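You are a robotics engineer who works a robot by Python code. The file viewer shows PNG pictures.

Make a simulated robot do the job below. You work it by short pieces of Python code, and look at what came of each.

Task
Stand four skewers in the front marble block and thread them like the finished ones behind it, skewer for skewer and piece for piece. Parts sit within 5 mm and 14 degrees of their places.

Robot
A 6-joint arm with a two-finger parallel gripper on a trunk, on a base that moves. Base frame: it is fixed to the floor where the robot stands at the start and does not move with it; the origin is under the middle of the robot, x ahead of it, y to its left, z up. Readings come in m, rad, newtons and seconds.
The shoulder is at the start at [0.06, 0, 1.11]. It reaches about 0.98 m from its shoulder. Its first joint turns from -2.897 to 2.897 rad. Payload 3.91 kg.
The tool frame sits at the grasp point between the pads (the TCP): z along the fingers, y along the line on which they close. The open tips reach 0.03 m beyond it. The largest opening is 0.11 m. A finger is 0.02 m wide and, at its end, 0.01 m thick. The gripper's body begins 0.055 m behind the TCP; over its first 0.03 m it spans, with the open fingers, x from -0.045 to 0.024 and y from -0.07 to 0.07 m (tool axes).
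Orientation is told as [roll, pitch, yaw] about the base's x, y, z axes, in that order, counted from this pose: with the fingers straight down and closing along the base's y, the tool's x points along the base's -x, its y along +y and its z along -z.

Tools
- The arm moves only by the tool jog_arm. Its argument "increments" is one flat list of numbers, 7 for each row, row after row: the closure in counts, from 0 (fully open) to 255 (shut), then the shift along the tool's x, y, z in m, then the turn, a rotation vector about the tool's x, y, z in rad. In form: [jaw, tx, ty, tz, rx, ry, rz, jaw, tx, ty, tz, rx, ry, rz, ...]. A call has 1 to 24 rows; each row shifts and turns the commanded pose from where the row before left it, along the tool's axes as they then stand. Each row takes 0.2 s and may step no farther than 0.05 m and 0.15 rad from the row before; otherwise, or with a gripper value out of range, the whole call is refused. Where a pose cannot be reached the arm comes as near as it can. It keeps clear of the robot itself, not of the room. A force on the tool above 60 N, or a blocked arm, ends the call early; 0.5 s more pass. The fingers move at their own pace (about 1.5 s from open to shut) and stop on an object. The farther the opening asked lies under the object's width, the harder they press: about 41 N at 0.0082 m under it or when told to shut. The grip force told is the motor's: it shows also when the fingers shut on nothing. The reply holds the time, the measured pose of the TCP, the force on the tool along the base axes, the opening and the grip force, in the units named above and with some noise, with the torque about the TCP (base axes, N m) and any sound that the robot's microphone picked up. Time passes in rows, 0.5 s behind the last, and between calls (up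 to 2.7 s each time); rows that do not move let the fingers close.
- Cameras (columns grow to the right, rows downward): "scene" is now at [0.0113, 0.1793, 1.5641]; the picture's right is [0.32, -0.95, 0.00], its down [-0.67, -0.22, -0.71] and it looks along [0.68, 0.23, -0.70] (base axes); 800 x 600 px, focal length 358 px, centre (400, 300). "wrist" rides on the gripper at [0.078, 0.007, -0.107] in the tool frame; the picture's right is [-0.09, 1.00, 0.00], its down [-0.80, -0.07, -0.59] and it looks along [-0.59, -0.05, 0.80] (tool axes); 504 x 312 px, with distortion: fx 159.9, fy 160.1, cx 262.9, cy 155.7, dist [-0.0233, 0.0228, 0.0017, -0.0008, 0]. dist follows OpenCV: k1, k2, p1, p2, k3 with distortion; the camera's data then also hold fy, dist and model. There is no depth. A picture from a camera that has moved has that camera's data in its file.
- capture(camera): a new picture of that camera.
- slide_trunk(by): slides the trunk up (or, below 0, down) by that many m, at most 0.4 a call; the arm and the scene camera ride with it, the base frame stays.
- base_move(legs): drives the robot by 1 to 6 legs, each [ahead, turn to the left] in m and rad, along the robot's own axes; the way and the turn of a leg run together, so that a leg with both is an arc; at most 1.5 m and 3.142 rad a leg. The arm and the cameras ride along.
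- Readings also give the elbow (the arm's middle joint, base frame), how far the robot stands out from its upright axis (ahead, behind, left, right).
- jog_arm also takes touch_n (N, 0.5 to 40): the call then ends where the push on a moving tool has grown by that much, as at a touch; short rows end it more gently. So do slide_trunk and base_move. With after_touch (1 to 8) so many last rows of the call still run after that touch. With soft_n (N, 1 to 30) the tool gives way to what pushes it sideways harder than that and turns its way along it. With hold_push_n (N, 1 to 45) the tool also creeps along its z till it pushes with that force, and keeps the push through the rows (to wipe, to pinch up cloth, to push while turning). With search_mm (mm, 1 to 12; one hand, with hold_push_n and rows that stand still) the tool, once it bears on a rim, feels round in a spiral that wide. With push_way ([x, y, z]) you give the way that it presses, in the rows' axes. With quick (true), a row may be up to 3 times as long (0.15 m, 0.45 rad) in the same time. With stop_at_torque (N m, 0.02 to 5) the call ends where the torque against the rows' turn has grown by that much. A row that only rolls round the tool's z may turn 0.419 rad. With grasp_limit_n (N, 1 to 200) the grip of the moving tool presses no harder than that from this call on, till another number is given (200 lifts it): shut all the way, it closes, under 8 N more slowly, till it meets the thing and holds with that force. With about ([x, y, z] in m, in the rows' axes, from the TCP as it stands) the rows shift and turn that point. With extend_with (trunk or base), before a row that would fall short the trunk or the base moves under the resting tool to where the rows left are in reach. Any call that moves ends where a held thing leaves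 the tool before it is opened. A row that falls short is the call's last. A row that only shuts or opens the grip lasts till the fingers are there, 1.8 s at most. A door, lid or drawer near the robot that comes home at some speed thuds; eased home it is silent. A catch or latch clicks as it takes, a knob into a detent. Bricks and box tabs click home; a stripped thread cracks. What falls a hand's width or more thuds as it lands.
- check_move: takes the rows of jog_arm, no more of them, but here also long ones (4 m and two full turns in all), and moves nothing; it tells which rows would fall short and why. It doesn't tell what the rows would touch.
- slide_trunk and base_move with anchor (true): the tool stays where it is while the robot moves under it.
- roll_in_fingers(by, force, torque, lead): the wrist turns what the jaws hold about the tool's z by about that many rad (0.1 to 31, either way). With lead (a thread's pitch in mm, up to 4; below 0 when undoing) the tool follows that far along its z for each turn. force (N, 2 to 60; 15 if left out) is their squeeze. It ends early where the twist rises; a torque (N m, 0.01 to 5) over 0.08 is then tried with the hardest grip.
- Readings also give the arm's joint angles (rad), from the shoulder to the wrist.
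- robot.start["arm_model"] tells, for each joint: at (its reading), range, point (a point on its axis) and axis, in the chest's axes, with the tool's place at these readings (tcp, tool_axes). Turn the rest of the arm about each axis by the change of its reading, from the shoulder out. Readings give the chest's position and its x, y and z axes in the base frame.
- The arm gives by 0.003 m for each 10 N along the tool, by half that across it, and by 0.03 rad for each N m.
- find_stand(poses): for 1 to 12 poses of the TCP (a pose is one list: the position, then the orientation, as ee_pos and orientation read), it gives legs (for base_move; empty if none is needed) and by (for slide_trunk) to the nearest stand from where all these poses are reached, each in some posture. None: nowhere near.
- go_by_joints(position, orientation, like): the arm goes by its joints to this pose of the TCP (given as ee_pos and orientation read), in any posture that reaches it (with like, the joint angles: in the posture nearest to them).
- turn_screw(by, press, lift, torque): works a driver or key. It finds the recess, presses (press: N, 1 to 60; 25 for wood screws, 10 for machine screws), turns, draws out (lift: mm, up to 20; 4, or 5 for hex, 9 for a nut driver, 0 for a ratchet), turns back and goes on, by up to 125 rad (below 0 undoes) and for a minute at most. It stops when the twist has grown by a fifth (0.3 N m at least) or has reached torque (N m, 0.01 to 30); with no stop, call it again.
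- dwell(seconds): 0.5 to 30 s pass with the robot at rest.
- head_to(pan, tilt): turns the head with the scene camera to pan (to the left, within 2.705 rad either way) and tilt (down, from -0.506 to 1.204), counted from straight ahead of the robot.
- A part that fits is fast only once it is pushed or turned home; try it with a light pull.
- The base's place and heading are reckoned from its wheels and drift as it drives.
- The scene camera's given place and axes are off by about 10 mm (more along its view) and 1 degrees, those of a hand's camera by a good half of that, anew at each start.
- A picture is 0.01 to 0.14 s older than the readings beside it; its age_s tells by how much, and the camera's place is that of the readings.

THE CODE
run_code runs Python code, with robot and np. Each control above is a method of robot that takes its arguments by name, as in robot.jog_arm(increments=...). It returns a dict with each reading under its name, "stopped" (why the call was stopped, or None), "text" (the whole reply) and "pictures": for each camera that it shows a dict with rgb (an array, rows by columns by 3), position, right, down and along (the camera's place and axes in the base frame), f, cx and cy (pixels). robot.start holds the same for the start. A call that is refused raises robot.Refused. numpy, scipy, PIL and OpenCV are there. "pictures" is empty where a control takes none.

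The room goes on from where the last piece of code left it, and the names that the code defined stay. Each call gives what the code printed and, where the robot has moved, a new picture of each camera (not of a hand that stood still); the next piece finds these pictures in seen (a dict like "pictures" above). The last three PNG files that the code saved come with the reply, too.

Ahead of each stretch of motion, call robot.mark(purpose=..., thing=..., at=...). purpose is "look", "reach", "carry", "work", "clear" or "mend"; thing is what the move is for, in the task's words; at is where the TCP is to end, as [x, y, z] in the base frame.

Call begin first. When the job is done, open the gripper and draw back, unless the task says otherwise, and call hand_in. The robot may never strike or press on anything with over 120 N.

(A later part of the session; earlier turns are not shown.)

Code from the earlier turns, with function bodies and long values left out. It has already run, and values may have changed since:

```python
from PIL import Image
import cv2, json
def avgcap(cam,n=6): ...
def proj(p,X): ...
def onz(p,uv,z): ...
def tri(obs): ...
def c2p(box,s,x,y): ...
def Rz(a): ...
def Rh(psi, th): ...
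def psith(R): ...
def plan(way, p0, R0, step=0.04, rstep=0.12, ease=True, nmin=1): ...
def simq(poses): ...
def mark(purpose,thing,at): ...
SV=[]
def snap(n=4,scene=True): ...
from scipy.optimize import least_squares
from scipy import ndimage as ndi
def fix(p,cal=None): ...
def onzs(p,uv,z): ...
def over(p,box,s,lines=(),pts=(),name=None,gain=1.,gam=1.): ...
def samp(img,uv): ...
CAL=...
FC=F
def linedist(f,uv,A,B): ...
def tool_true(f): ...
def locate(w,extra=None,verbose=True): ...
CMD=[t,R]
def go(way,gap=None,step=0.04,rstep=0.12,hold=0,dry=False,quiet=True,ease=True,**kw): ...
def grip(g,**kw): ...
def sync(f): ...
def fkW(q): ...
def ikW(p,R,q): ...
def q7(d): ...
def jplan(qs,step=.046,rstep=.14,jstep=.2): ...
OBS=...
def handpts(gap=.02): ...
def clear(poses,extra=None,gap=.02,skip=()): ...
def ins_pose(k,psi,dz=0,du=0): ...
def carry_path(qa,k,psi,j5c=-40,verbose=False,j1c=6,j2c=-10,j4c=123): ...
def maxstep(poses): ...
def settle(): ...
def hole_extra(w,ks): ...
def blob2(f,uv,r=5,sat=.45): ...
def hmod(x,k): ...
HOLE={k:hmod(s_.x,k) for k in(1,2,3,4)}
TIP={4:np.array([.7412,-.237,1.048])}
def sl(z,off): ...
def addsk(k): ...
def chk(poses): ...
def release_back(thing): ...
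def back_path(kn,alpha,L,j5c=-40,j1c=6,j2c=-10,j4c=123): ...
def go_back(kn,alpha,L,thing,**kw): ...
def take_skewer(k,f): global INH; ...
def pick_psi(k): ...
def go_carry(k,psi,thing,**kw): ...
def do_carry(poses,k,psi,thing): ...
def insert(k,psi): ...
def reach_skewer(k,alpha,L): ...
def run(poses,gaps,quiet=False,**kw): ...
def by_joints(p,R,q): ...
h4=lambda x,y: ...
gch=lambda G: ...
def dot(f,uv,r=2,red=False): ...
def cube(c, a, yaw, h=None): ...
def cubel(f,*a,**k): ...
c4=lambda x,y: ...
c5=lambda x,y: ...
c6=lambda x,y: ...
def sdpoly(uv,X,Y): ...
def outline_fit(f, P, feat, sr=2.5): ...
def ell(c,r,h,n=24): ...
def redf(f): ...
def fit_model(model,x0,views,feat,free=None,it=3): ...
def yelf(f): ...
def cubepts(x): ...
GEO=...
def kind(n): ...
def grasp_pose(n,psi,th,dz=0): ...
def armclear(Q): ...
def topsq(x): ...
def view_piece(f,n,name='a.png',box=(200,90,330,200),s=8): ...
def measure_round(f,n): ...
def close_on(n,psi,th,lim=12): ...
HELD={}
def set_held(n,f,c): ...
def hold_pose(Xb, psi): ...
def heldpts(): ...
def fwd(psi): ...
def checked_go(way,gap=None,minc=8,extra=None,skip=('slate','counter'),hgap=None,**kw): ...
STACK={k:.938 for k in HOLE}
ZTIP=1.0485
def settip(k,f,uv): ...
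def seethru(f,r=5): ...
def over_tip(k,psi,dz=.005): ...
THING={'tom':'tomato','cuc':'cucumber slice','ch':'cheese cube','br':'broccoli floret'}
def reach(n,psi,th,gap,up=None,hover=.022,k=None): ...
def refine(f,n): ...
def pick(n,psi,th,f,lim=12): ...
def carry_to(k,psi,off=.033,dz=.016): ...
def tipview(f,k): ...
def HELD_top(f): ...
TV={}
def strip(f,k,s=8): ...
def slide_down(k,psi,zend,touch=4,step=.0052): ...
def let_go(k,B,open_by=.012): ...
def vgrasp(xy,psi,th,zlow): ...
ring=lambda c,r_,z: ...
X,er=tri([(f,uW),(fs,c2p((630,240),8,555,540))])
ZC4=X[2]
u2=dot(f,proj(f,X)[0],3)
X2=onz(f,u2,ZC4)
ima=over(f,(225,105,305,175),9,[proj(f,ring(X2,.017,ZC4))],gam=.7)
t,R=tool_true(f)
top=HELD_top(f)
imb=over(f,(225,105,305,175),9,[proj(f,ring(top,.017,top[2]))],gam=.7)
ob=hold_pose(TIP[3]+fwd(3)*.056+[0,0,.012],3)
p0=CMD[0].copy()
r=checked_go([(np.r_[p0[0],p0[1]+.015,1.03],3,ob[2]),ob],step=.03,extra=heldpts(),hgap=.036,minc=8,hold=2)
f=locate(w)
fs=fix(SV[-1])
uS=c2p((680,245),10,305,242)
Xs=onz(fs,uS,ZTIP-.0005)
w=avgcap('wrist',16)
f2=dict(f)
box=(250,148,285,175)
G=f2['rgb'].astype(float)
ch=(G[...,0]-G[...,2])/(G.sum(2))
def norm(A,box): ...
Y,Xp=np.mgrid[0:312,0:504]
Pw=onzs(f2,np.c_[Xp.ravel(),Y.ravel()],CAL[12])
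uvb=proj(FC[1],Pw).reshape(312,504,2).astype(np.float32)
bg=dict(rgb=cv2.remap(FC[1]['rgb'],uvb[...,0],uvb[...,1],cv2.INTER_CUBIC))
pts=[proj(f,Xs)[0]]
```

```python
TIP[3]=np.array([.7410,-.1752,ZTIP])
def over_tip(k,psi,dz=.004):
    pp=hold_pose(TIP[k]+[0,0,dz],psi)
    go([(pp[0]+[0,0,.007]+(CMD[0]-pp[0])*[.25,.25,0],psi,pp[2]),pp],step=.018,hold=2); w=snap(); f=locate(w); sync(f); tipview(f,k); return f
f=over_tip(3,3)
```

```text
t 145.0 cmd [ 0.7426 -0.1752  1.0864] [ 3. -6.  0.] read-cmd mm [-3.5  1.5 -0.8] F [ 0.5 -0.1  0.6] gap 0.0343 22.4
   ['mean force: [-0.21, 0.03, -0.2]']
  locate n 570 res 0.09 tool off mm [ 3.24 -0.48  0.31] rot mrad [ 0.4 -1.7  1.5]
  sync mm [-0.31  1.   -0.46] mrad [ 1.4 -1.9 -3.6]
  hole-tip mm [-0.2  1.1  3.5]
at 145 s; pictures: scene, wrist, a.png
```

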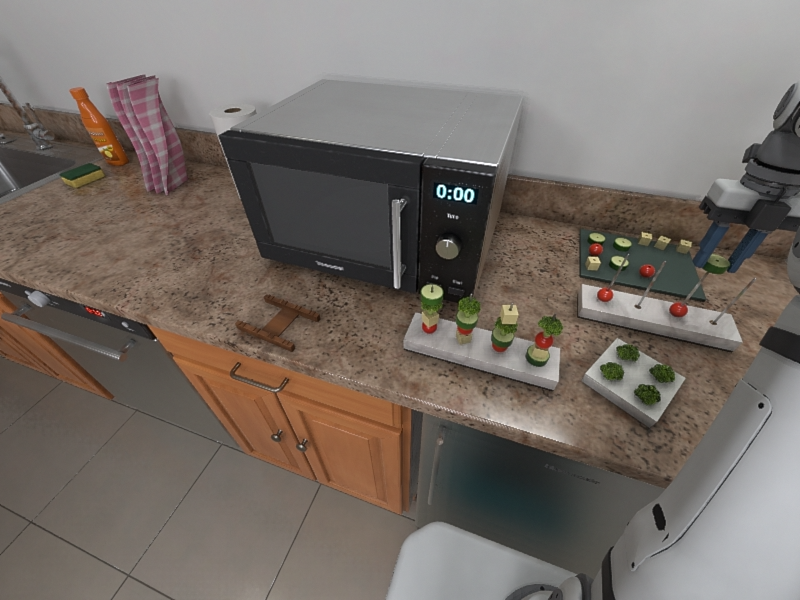

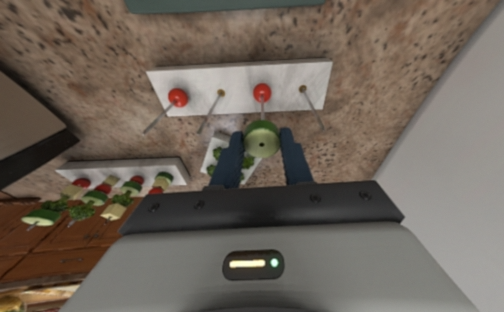

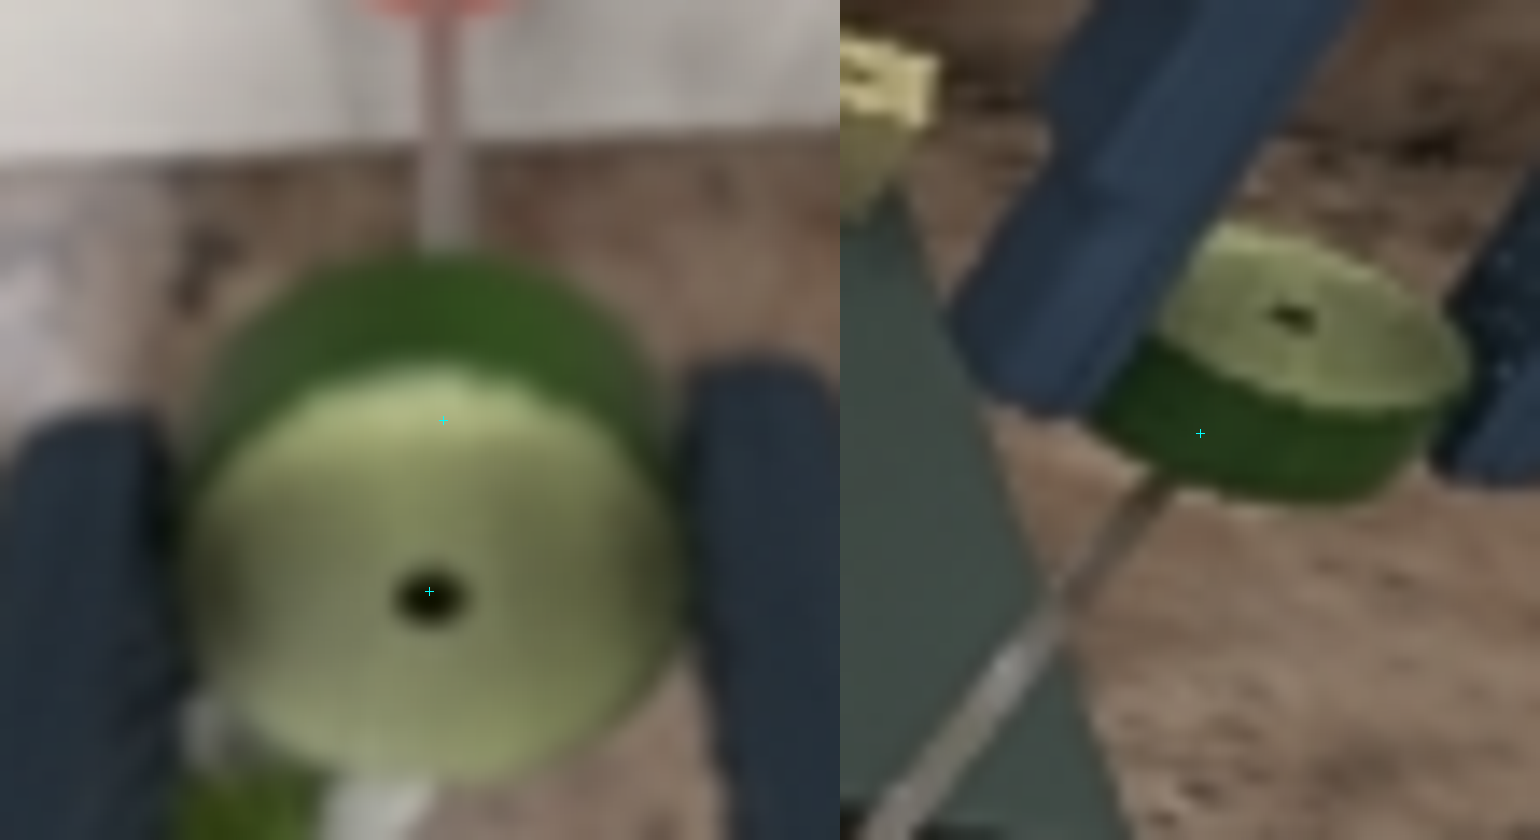

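```python
TIP[3]=TIP[3]+[0,-.0003,0]
def slide_down(k,psi,zend,touch=4,step=.0052):
    H=HOLE[k]; T=TIP[k]
    way=[hold_pose(T+[0,0,.0015],psi),hold_pose(T+[0,0,-.010],psi),hold_pose(np.r_[H[:2],T[2]-.04] if zend<T[2]-.045 else np.r_[(H[:2]+T[:2])/2,(T[2]-.01+zend)/2],psi),hold_pose(np.r_[H[:2],zend],psi)]
    fine=plan(way,*CMD,.006,.03,False); print('  clear',clear(fine,gap=HELD['w'],skip=('slate','counter','blk','sk%d'%k)),'j7',simq(fine)[:,5].max().round(1))
    poses=plan(way[:1],*CMD,.003,.12,False); 
    while True:
        rest=plan(way[1:],*poses[-1],step,.12,False)
        if len(rest)+len(poses)<=24: break
        step*=1.03
    poses+=rest
    r=run(poses,[0.0]*len(poses),True,touch_n=touch); w=snap(); f=locate(w); sync(f)
    t,R=tool_true(f); B=t+R@HELD['b']; print('  piece bottom',B,'vs stack',round(STACK[k],4))
    c=proj(f,B)[0].astype(int); fs=fix(SV[-1]); cs=proj(fs,B)[0].astype(int)
    Image.fromarray(np.hstack([over(f,(c[0]-50,c[1]-50,c[0]+50,c[1]+50),7,[],[proj(f,HELD_top(f))[0]]),over(fs,(cs[0]-35,cs[1]-65,cs[0]+65,cs[1]+35),7)])).save('a.png')
    return f,B
f,B=slide_down(3,3,STACK[3]-.003)
```

```text
clear {'sk4': (1, 15), 'sk2': (0, 15), 'sk1': (49, 15)} j7 163.4
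  STOP stopped in row 4: the force on the tool changed by as much as was aske
  t 146.2 cmd [ 0.7408 -0.1748  1.0818] [ 3.2 -5.6  0.3] read-cmd mm [0. 0. 0.] F [-0.2 -0.2  1.8] gap 0.0343 22.0
  locate n 566 res 0.1 tool off mm [ 1.03 -0.28 -0.02] rot mrad [-0.9 -0.3  0.1]
  sync mm [ 1.03 -0.28 -0.02] mrad [-0.9 -0.3  0.1]
  piece bottom [ 0.7405 -0.1753  1.0479] vs stack 0.9642
at 146 s; pictures: scene, wrist, a.png
```

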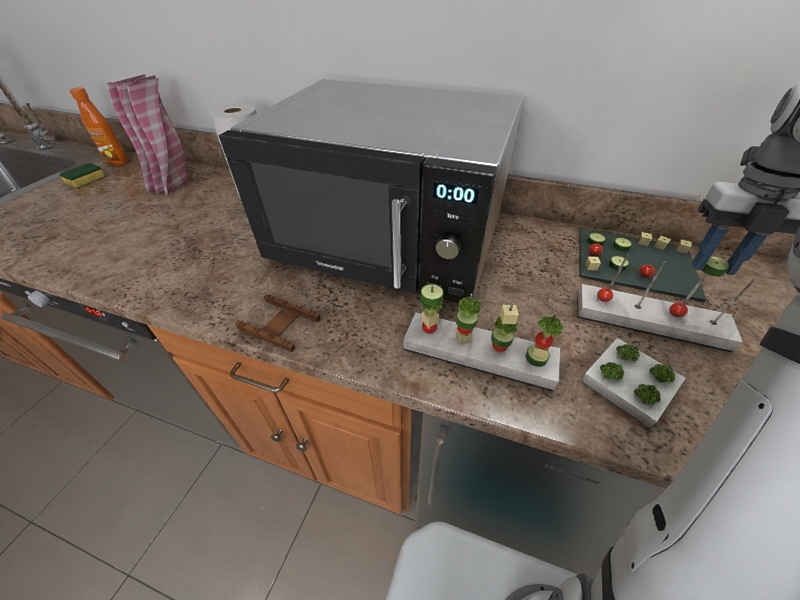

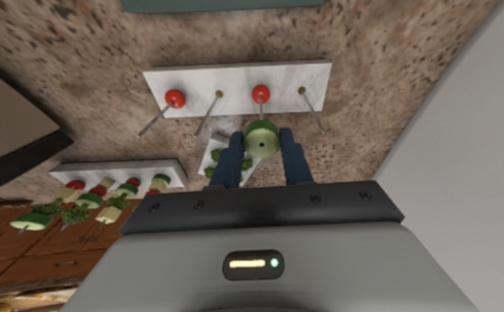

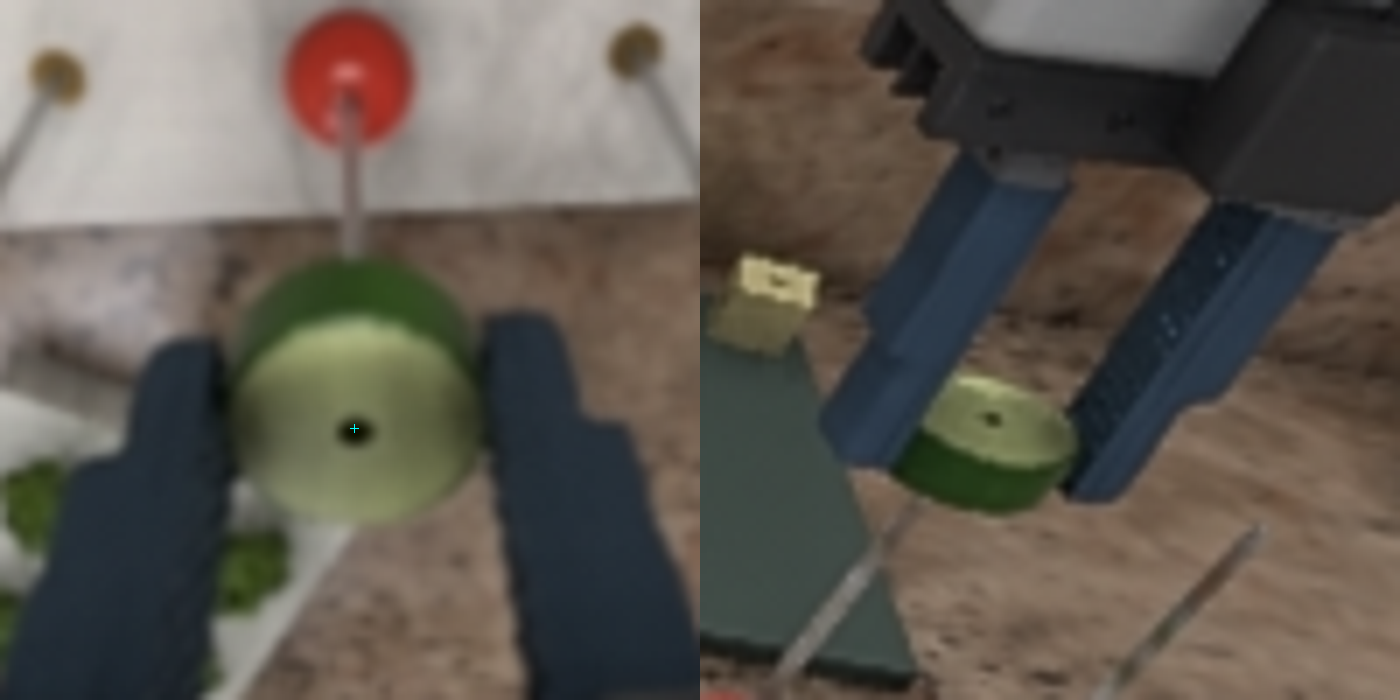

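```python
wA=avgcap('wrist',10); sA=avgcap('scene',10); fw_=dict(f); fw_['rgb']=wA['rgb']; fs=fix(sA)
def centreline(f,A,B,ts,hw=5,rad=.002):
    # centre of a thin rod by its two edges (colour gradient), per sample
    G=f['rgb'].astype(float); out=[]
    for t in ts:
        P=A+(B-A)*t; a=proj(f,P)[0]; d=proj(f,A+(B-A)*(t+.01))[0]-a; d/=np.linalg.norm(d); nn=np.array([-d[1],d[0]])
        side=np.cross(B-A,P-f['position']); side/=np.linalg.norm(side); wpx=abs((proj(f,P+side*rad)[0]-a)@nn)
        ss=np.arange(-hw-3,hw+3.01,.05)
        pr=np.stack([np.mean([samp(G[...,c],a+ss[:,None]*nn+d*o) for o in(-1,-.5,0,.5,1)],0) for c in range(3)],1)
        g_=np.linalg.norm(np.gradient(ndi.gaussian_filter1d(pr,6,axis=0),axis=0),axis=1)
        sc_=np.sqrt(np.interp(ss-wpx,ss,g_)*np.interp(ss+wpx,ss,g_))*(np.abs(ss)<hw/2); i=sc_.argmax()
        if sc_[i]*20>6: out.append(a+nn*ss[i])
    return np.array(out).reshape(-1,2)
def fit_skewer(k,obs):
    H=HOLE[k].copy(); T=TIP[k].copy(); low=H-[0,0,.013]
    for it in range(2):
        A=H+(low-H)*0; pts=[(f_,centreline(f_,H,T,ts)) for f_,ts in obs]
        def ab(x): T_=np.r_[x,ZTIP]; return low+(T_-low)*.013/(ZTIP-low[2]),T_
        s_=least_squares(lambda x:np.concatenate([linedist(f_,u,*ab(x)) for f_,u in pts if len(u)]),T[:2],loss='cauchy',f_scale=.2,x_scale=.001)
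        H,T=ab(s_.x)
    return T,[len(u) for _,u in pts],np.median(np.abs(s_.fun)),pts
T,n_,e,pts=fit_skewer(3,[(fs,np.arange(.3,.88,.02)),(fw_,np.arange(.35,.75,.02))]); print('tip',T,n_,e)
top=HELD_top(f); uw=dot(fw_,proj(f,top)[0],2); us=dot(fs,proj(fs,top)[0],2); Xh,er=tri([(f,uw),(fs,us)]); print('top hole',Xh,er,'model',top)
disc=lambda x:np.array([[x[0]+x[3]*np.cos(a_),x[1]+x[3]*np.sin(a_),x[2]] for a_ in np.linspace(0,6.28,40)])
x,e=fit_model(disc,[*top,.017],[fw_,fs],lambda f_:f_['rgb'][...,0].astype(float)+f_['rgb'][...,1]-f_['rgb'][...,2]); print('disc',x,e)
Image.fromarray(np.hstack([over(fs,(680,250,735,305),14,[proj(fs,[HOLE[3],T]),proj(fs,disc(x))],[us]),over(fw_,(235,105,290,160),14,[proj(f,[HOLE[3],T]),proj(f,disc(x))],[uw])])).save('a.png')
```

```text
tip [ 0.7424 -0.1761  1.0485] [30, 20] 0.08404463902449989
top hole [ 0.7389 -0.1754  1.0629] [array([0.2, 0.1]), array([-0.2, -0. ])] model [ 0.7404 -0.1752  1.0639]
disc [ 0.7393 -0.1753  1.0626  0.0168] 0.21422288719362115
at 146 s; pictures: a.png
```

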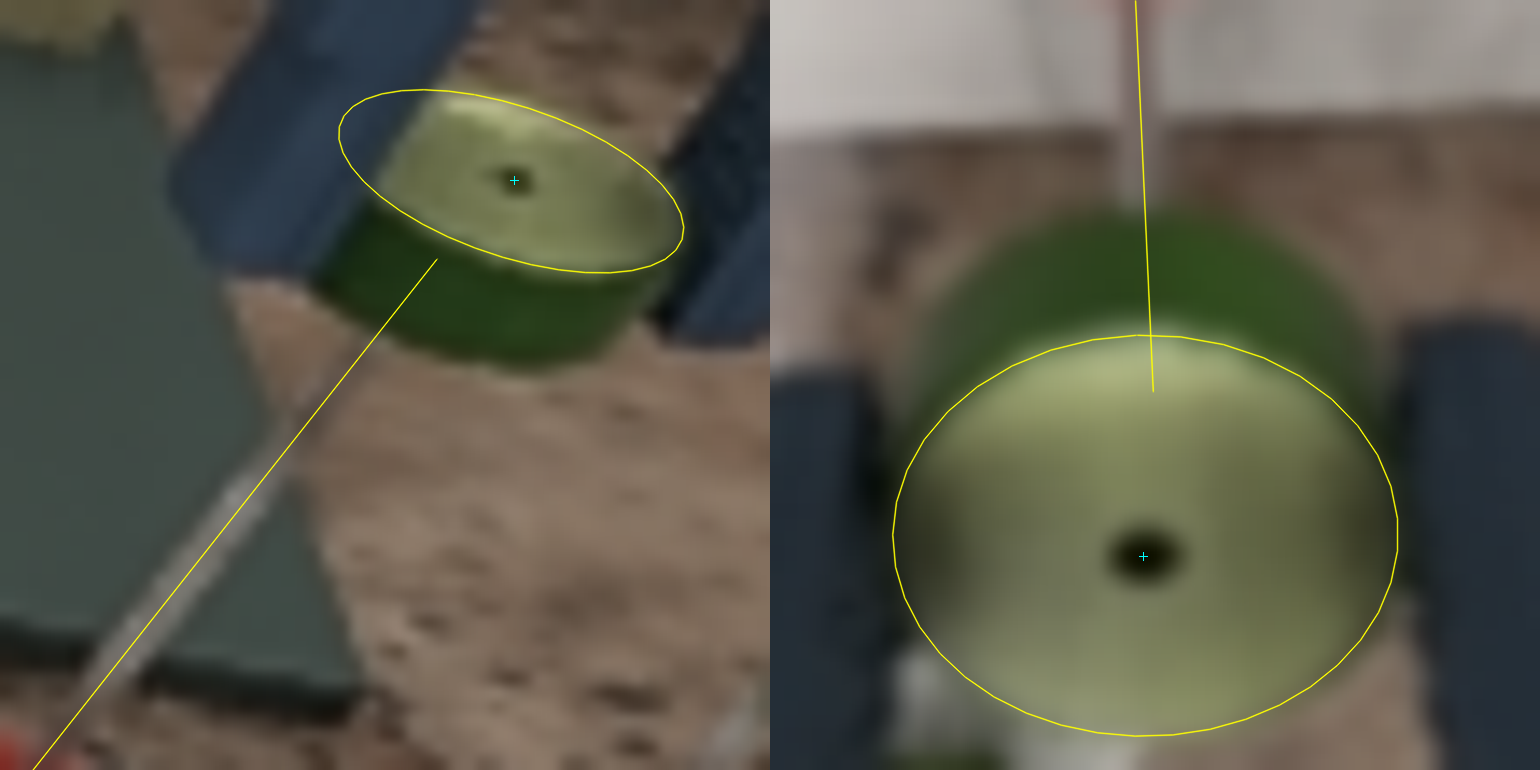

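```python
t,R=tool_true(f); topm=np.array([.7391,-.1753,1.0635])
HELD['c']=R.T@(topm-[0,0,.008]-t); HELD['b']=HELD['c']-HELD['ax']*.008; print(HELD['c'])
TIP[3]=np.array([.7423,-.1759,ZTIP])
mark('mend','cucumber slice',hold_pose(np.r_[HOLE[3][:2],STACK[3]],3)[0])
pp=hold_pose(TIP[3]+[0,0,.002],3)
run([(CMD[0]+[0,0,.003],CMD[1].copy()),(pp[0],Rh(*pp[1:])),(pp[0],Rh(*pp[1:]))],[0]*3,True)
w=snap(8); f=locate(w); sync(f); fs=fix(SV[-1])
def check_both(k,f,fs,tsw=np.arange(.35,.75,.02)):
    T,n_,e,pts=fit_skewer(k,[(fs,np.arange(.3,.88,.02)),(f,tsw)])
    top=HELD_top(f); uw=dot(f,proj(f,top)[0],2); us=dot(fs,proj(fs,top)[0],2); Xh,er=tri([(f,uw),(fs,us)])
    print('  tip',T,n_,'top hole',Xh,'model',top,'hole-tip',((Xh-T)*1000).round(1)); return T,Xh
T,Xh=check_both(3,f,fs)
```

```text
[-0.0002 -0.0001  0.0264]
  t 147.0 cmd [ 0.7452 -0.1759  1.0847] [ 3. -6.  0.] read-cmd mm [-2.1 -0.1  0. ] F [-0.3  0.2 -0.1] gap 0.0343 22.3
  locate n 549 res 0.09 tool off mm [ 2.25  0.42 -0.09] rot mrad [ 1.1 -0.  -1. ]
  sync mm [ 0.16  0.28 -0.05] mrad [-0.4  6.2  3.3]
  tip [ 0.742  -0.176   1.0485] [30, 20] top hole [ 0.7422 -0.1757  1.0658] model [ 0.7423 -0.1756  1.0665] hole-tip [ 0.2  0.4 17.3]
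at 147 s; pictures: scene, wrist
```

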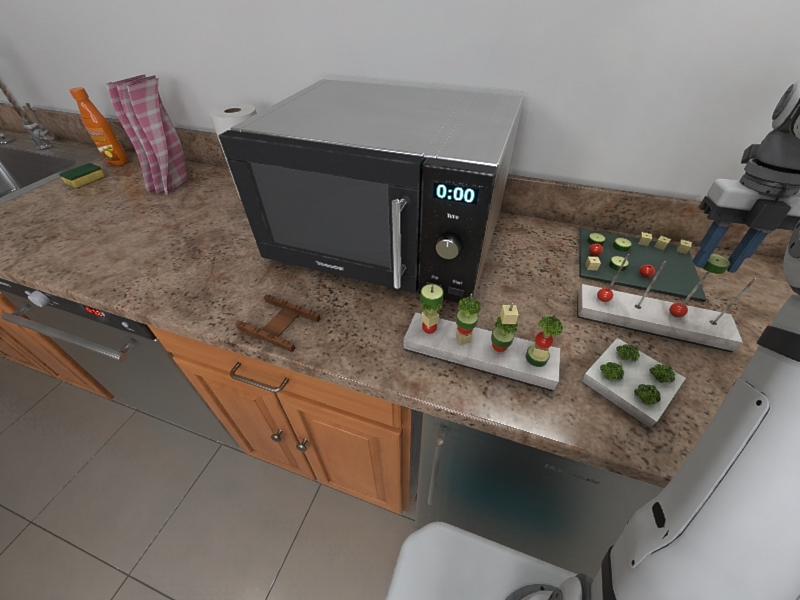

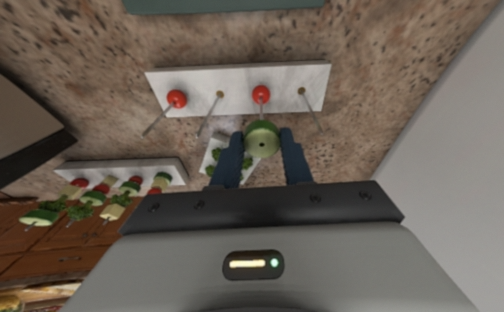

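```python
TIP[3]=np.array([.7421,-.1759,ZTIP])
mark('carry','cucumber slice',hold_pose(np.r_[HOLE[3][:2],STACK[3]],3)[0])
f,B=slide_down(3,3,STACK[3]-.003)
```

```text
clear {'sk4': (1, 15), 'sk2': (1, 15), 'sk1': (49, 15)} j7 163.4
  t 151.3 cmd [ 0.7441 -0.1745  0.9954] [ 3. -6.  0.] read-cmd mm [-2.4  0.1  0. ] F [ 0.2 -0.4  2.2] gap 0.0343 22.0
  locate n 286 res 0.09 tool off mm [ 2.21 -0.76 -0.12] rot mrad [ 0.7  1.2 -0.2]
  sync mm [-0.17 -0.7  -0.08] mrad [ 3.4 -1.7 -5.5]
  piece bottom [ 0.7411 -0.1751  0.9611] vs stack 0.9642
at 151 s; pictures: scene, wrist, a.png
```

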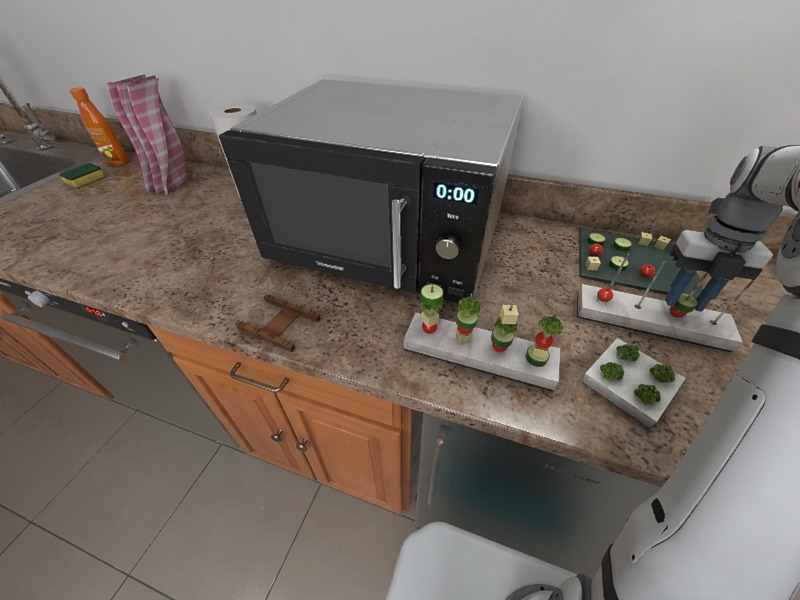

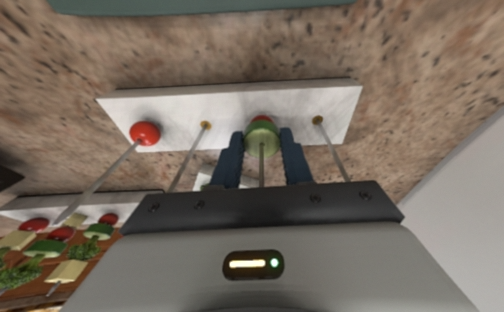

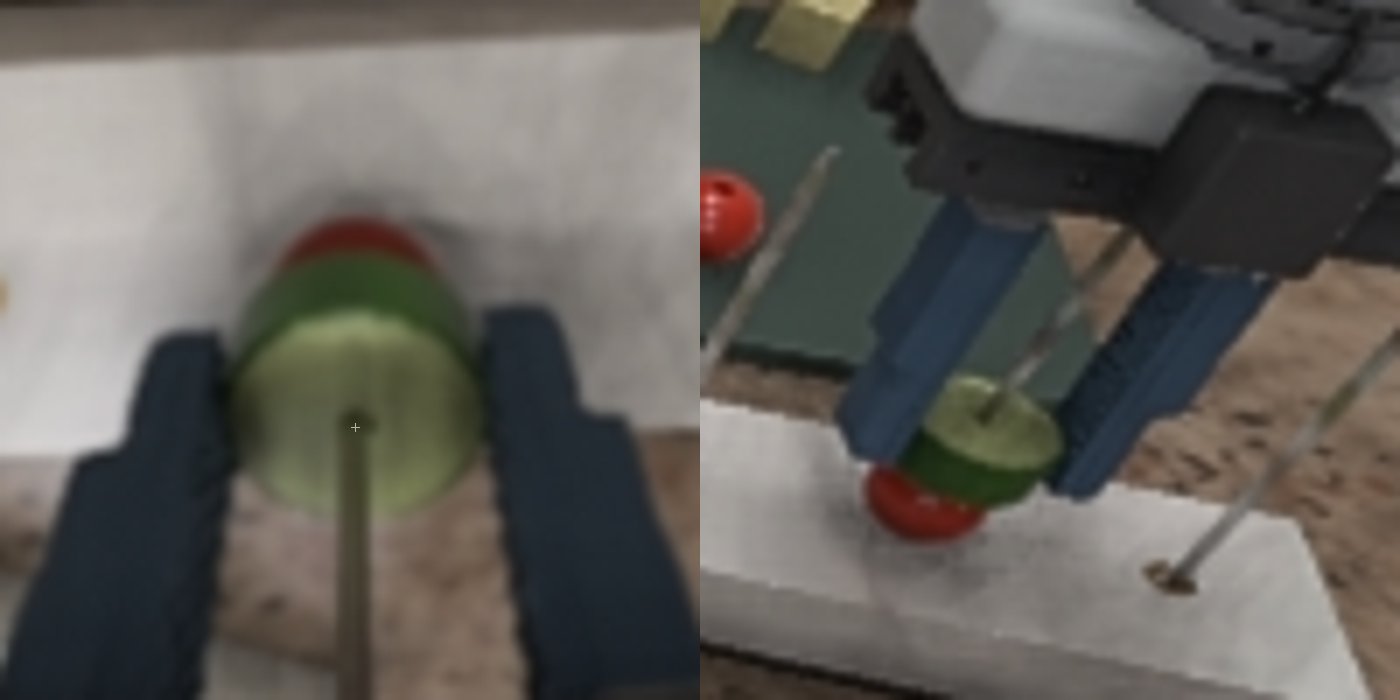

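```python
STACK[3]=.962; STACK[1]=.962
GEO['cuc']['g']=np.array([-.0045,0,.0274]); GEO['tom']['g']=np.array([-.001,0,.0240]); GEO['ch']['g']=np.array([-.0015,0,.0262]); GEO['ch']['zc']=.9285
for kk in GEO:
    for th in(25,32,40): R=Rh(0,th); p=np.array([0,0,GEO[kk]['zc']])-R@GEO[kk]['g']; print(kk,th,'lowest corner',(p+R@[-.01,0,.03]).round(4))
let_go(3,B)
f=reach('cuc2',6,32,.048,k=3); view_piece(f,'cuc2','b.png',s=6)
f=pick('cuc2',6,32,f,lim=25)
u0=dot(f,proj(f,HELD_top(f))[0],2)
mark('carry','cucumber slice',hold_pose(np.r_[HOLE[4][:2],STACK[4]],0)[0])
r=go([(CMD[0]+[0,0,.02],6,HELD['th'])],step=.012,hold=3); w=snap(); f=locate(w); sync(f); print(u0,dot(f,u0,3))
Image.fromarray(np.hstack([over(HELD['img'],(225,105,305,175),9,[],[u0]),over(f,(225,105,305,175),9,[],[u0])])).save('a.png')
```

```text
tom 25 lowest corner [-0.0056  0.      0.9213]
tom 32 lowest corner [-0.0045  0.      0.9206]
tom 40 lowest corner [-0.003   0.      0.9201]
cuc 25 lowest corner [-0.0039  0.      0.9209]
cuc 32 lowest corner [-0.0033  0.      0.9205]
cuc 40 lowest corner [-0.0025  0.      0.9201]
ch 25 lowest corner [-0.0061  0.      0.9215]
ch 32 lowest corner [-0.0052  0.      0.9208]
ch 40 lowest corner [-0.0041  0.      0.9201]
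  t 152.1 cmd [ 0.744  -0.1752  0.9953] [ 2.7 -5.9 -0.2] read-cmd mm [-1.8  0.8 -0.2] F [-1.3 -0.9  0.5] gap 0.0482 0.1
   ['mean force: [-0.01, 0.05, 0.37]']
  clear {'sk4': (7, 0), 'sk2': (6, 0)} own {'sk3': (7, 0)} {} j7max 164.2 j4 64.0 81.0 j6min 39.0 10
  t 154.8 cmd [ 0.9534 -0.1052  0.9732] [ 6. 32.  0.] read-cmd mm [-1.2  1.4 -1.5] F [-0.3 -0.7  0. ] gap 0.0482 0.0
   ['mean force: [0.23, -0.07, -0.19]']
  locate n 371 res 0.09 tool off mm [ 1.33 -0.01  0.4 ] rot mrad [-0.3 -1.1  0.7]
  sync mm [ 0.12  1.41 -1.07] mrad [ 1.3  2.9 -1.3]
  r 0.017 0.1
  refine cuc2 [ 0.9682 -0.1043] [ 0.1 -0.2]
  t 155.6 cmd [ 0.9575 -0.1054  0.9512] [ 6. 32.  0.] read-cmd mm [-1.8 -0.3  0.9] F [ 0.  -0.5 -0.5] gap 0.0482 0.0
  locate n 263 res 0.08 tool off mm [ 1.92 -0.43 -1.11] rot mrad [ 1.  -3.6  0.6]
  sync mm [ 0.11 -0.77 -0.19] mrad [ 1.1  0.6 -1.8]
  r 0.0169 0.11
  refine cuc2 [ 0.9682 -0.1043] [ 0. -0.]
  t 156.9 cmd [ 0.9576 -0.1055  0.9512] [ 6. 32.  0.] read-cmd mm [-2.3  0.1  0.9] F [ 0.5 -0.3  0.1] gap 0.0347 24.1
  locate n 269 res 0.08 tool off mm [ 2.5  -0.25 -0.68] rot mrad [ 0.5 -4.   0.5]
  sync mm [ 0.16 -0.19  0.23] mrad [-4.3 -8.3  6.9]
  r 0.0169 0.11
  refine cuc2 [ 0.9685 -0.1045] [ 0.3 -0.1]
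  held [-0.0047 -0.0001  0.0277] 32.4
  t 158.0 cmd [ 0.9577 -0.1056  0.9715] [ 6.  32.4  0. ] read-cmd mm [-2.   0.2  0.7] F [-0.1  0.2  0.3] gap 0.0347 24.1
   ['mean force: [-0.04, -0.23, 0.25]']
  locate n 366 res 0.08 tool off mm [ 1.77 -0.34 -1.03] rot mrad [-0.5 -1.4  0.2]
  sync mm [-0.2  -0.19 -0.37] mrad [ 3.2  4.9 -1.7]
[261.5635 142.4917] [261.4635 142.5917]
at 158 s; pictures: scene, wrist, b.png, c.png, a.png
```

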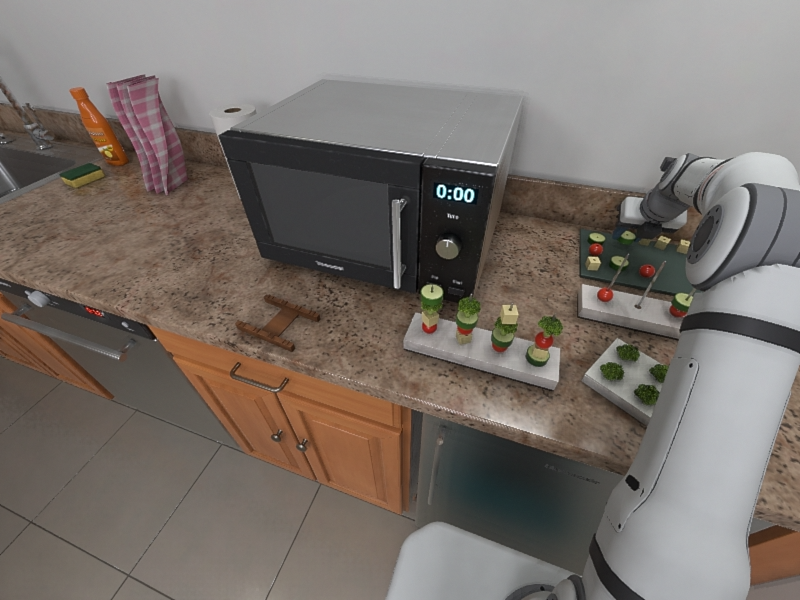

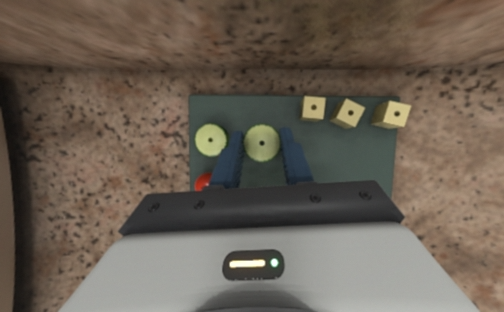

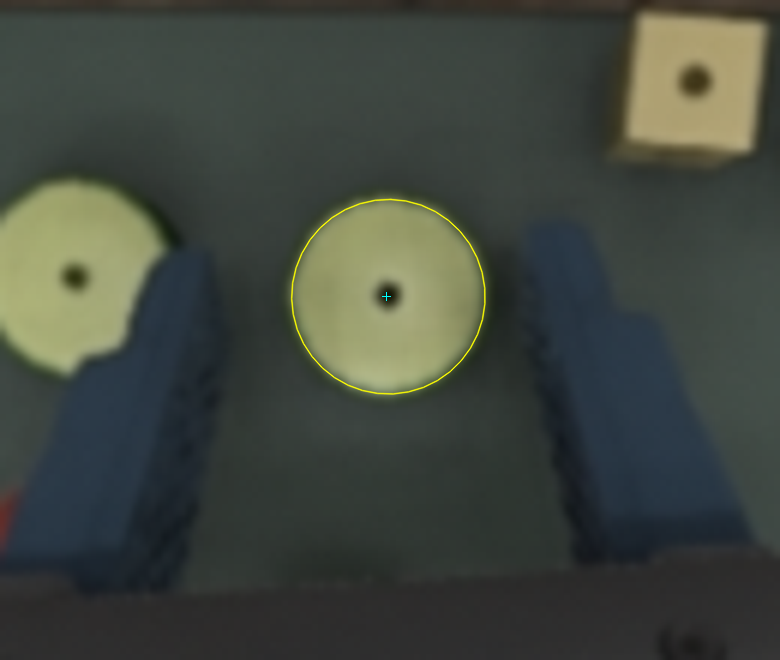

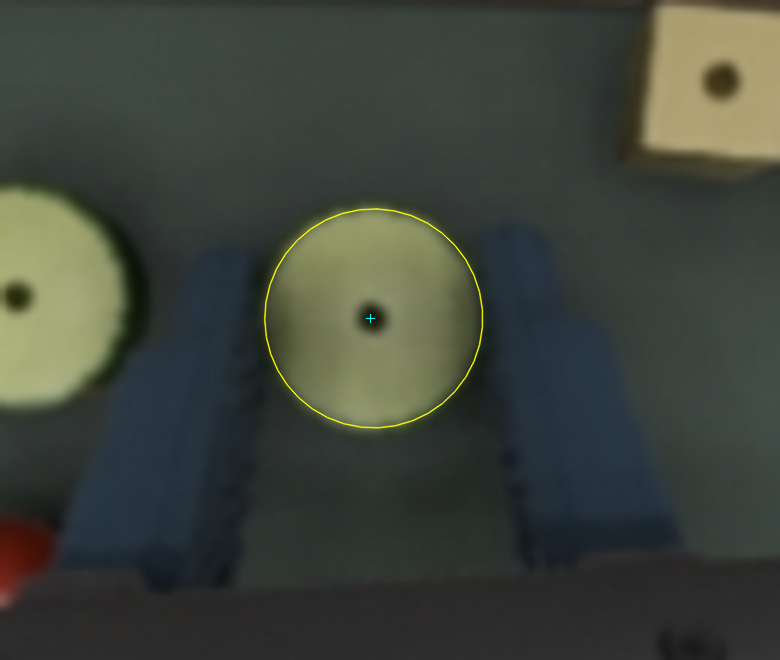

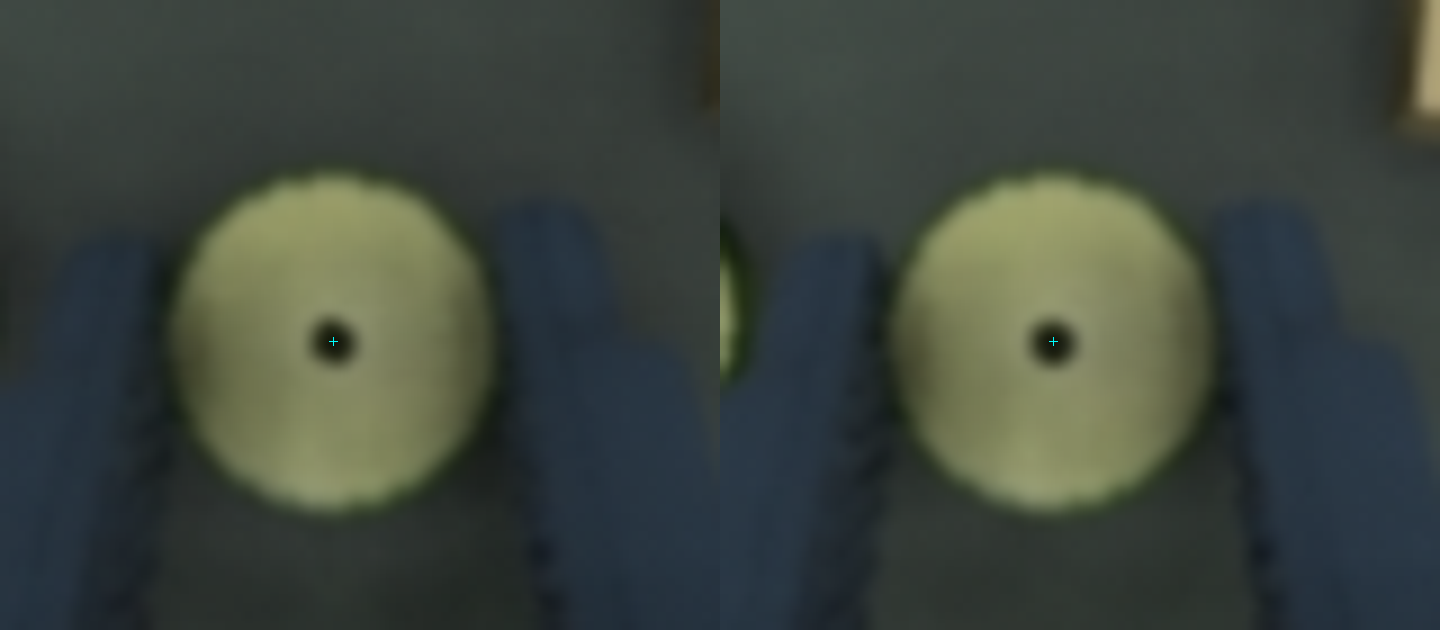

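```python
def carry_to(k,psi,off=.033,dz=.016,step=.035,lift=.03):
    ob=hold_pose(TIP[k]+fwd(psi)*off+[0,0,dz],psi); a=psith(CMD[1]); p0=CMD[0].copy()
    mark('carry',THING[kind(HELD['n'])],hold_pose(np.r_[HOLE[k][:2],STACK[k]],psi)[0])
    d=ob[0]-p0; zt=ob[0][2]
    way=[(p0+[0,0,lift],a[0],a[1]),(np.r_[p0[:2]+d[:2]*.35,zt-.022],a[0]+(psi-a[0])*.4,ob[2]),ob]
    r=checked_go(way,extra=heldpts(),hgap=HELD['w'],step=step,hold=2,minc=5,skip=('slate','counter','holder')+tuple(x for x in OBS if x.startswith('fl'))); assert not r['stopped']
    w=snap(8); f=locate(w); sync(f); tipview(f,k); return f
def tipview(f,k):
    t,R=tool_true(f); B=t+R@HELD['b']; print('  hole-tip mm',((B-TIP[k])*1000).round(1))
    fs=fix(SV[-1]); TV['fs']=fs
    c=proj(f,(B+TIP[k])/2)[0].astype(int); cs=proj(fs,TIP[k])[0].astype(int)
    TV['box']=(c[0]-30,c[1]-30,c[0]+30,c[1]+30); TV['f']=f; TV['sbox']=(cs[0]-35,cs[1]-20,cs[0]+15,cs[1]+40)
    Image.fromarray(np.hstack([over(f,TV['box'],14,[],[proj(f,TIP[k])[0],proj(f,HELD_top(f))[0]]),over(fs,TV['sbox'],14,[],[proj(fs,TIP[k])[0]])])).save('a.png')
def tv(x,y): return c2p(TV['box'],14,x,y)
def scene_line(k,t0=.3):
    # sideways offset (mm) of the skewer's point from TIP, as the scene camera sees it
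    fs=TV['fs']; H=HOLE[k]; T=TIP[k].copy(); side=np.cross([0,0,1],T-fs['position']); side/=np.linalg.norm(side); low=H-[0,0,.013]; x=0
    for it in range(2):
        u=centreline(fs,H,T+side*x,np.arange(t0,.92,.015))
        if len(u)<5: return None
        s_=least_squares(lambda y:linedist(fs,u,low,T+side*y[0]),[x],loss='cauchy',f_scale=.2,x_scale=.001); x=s_.x[0]
    return round(x*1000,2),side[:2].round(2),len(u)
f=carry_to(4,0,off=.037,lift=.012); print(scene_line(4))
```

```text
clear {'sk4': (18, 36), 'sk3': (42, 36)} {} j7max 160.4 j4 66.0 92.0 j6min 40.0
  t 160.5 cmd [ 0.7665 -0.2365  1.0984] [ 0.  32.4  0. ] read-cmd mm [-1.1 -0.9  1.6] F [ 0.5  0.5 -0.7] gap 0.0347 23.5
   ['mean force: [-0.71, -0.26, -0.62]']
  locate n 1334 res 0.05 tool off mm [ 0.47 -0.17  0.26] rot mrad [ 1.  -1.6  0.3]
  sync mm [-0.62 -1.05  1.83] mrad [-3.  -0.6  0.1]
  hole-tip mm [36.4 -1.2 17.8]
(np.float64(-1.7), array([0.54, 0.84]), 42)
at 161 s; pictures: scene, wrist, a.png
```

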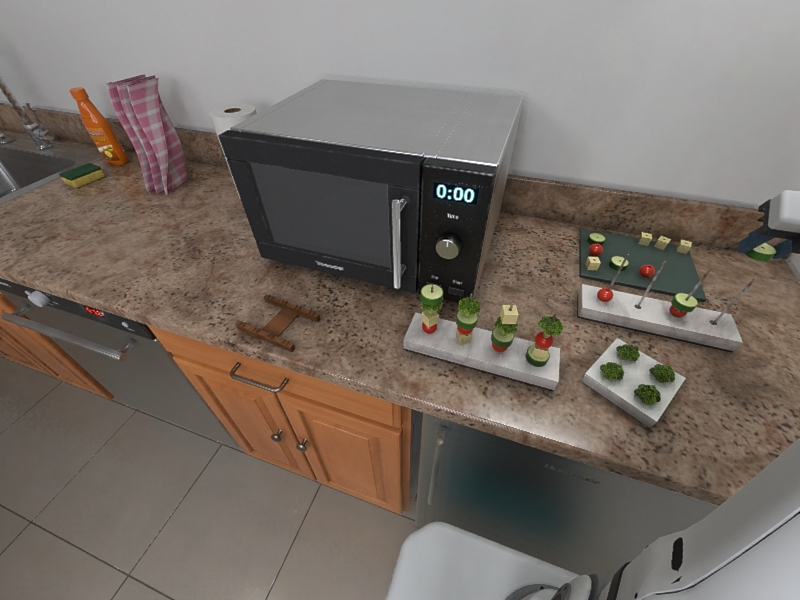

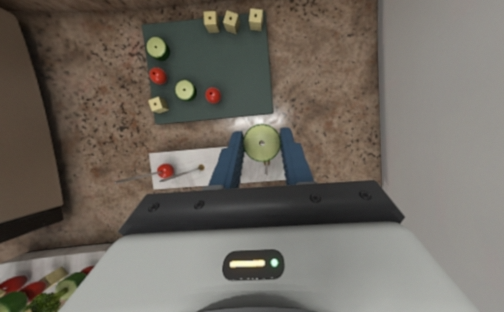

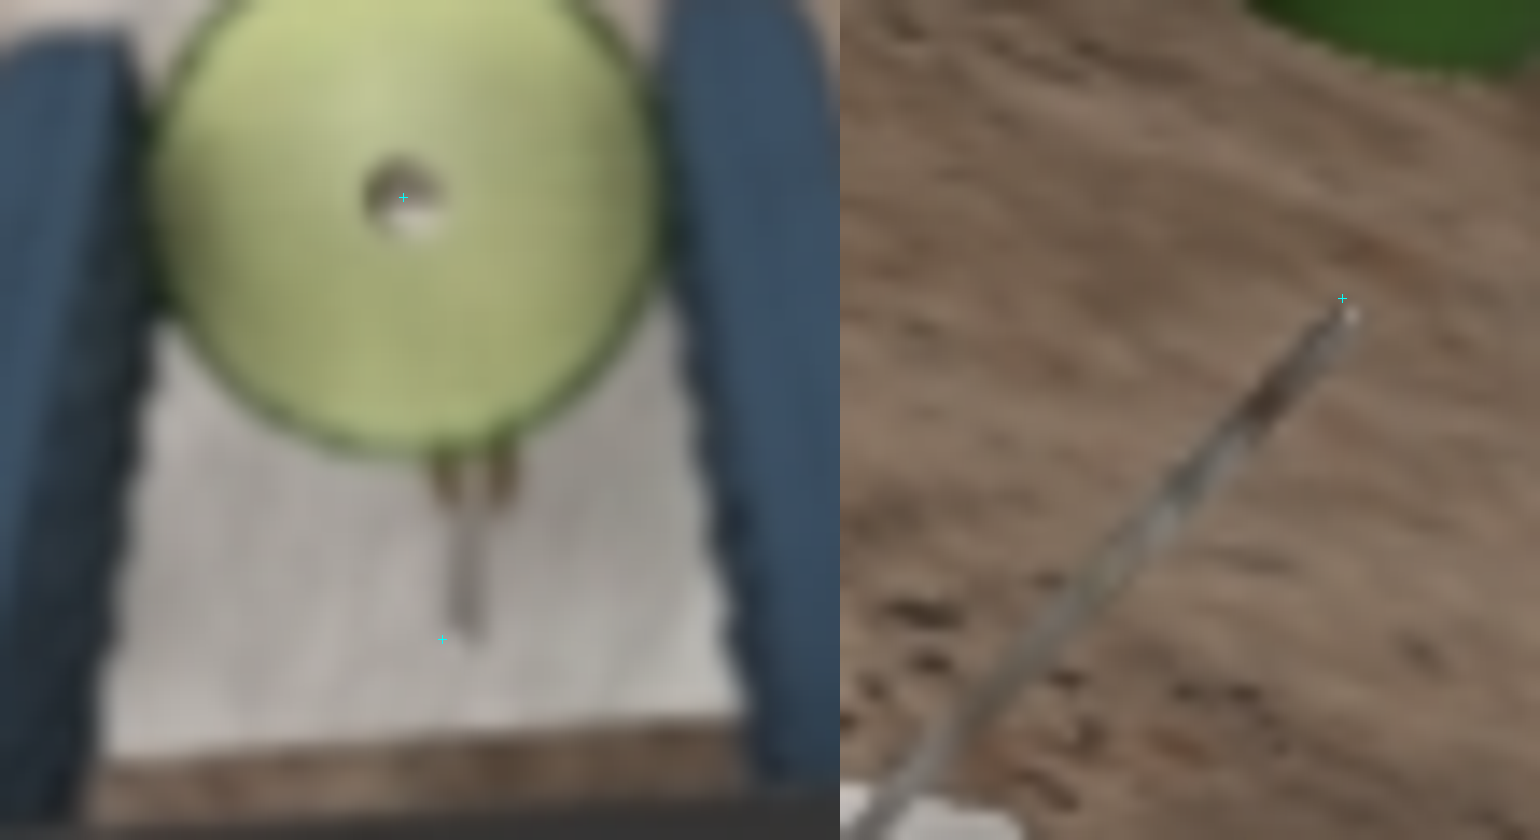

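```python
ZTIP=1.048
settip(4,f,tv(467,634)); print(scene_line(4))
f=over_tip(4,0)
```

```text
tip 4 [ 0.7405 -0.2384  1.048 ] change [ 0.2 -2.1 -0.5] lean [-1.2 -1.7]
(np.float64(-0.04), array([0.54, 0.84]), 42)
  t 161.9 cmd [ 0.7297 -0.2386  1.0859] [ 0.  32.4  0. ] read-cmd mm [-0.7  1.6  0.1] F [0.4 0.5 0.6] gap 0.0347 23.8
   ['mean force: [-0.38, -0.1, -0.2]']
  locate n 1240 res 0.05 tool off mm [-0.08 -0.38  0.49] rot mrad [ 0.8 -2.1  0.6]
  sync mm [-0.77  1.19  0.56] mrad [-2.5 -0.6 -0.1]
  hole-tip mm [-0.7  1.1  4.6]
at 162 s; pictures: scene, wrist, a.png
```

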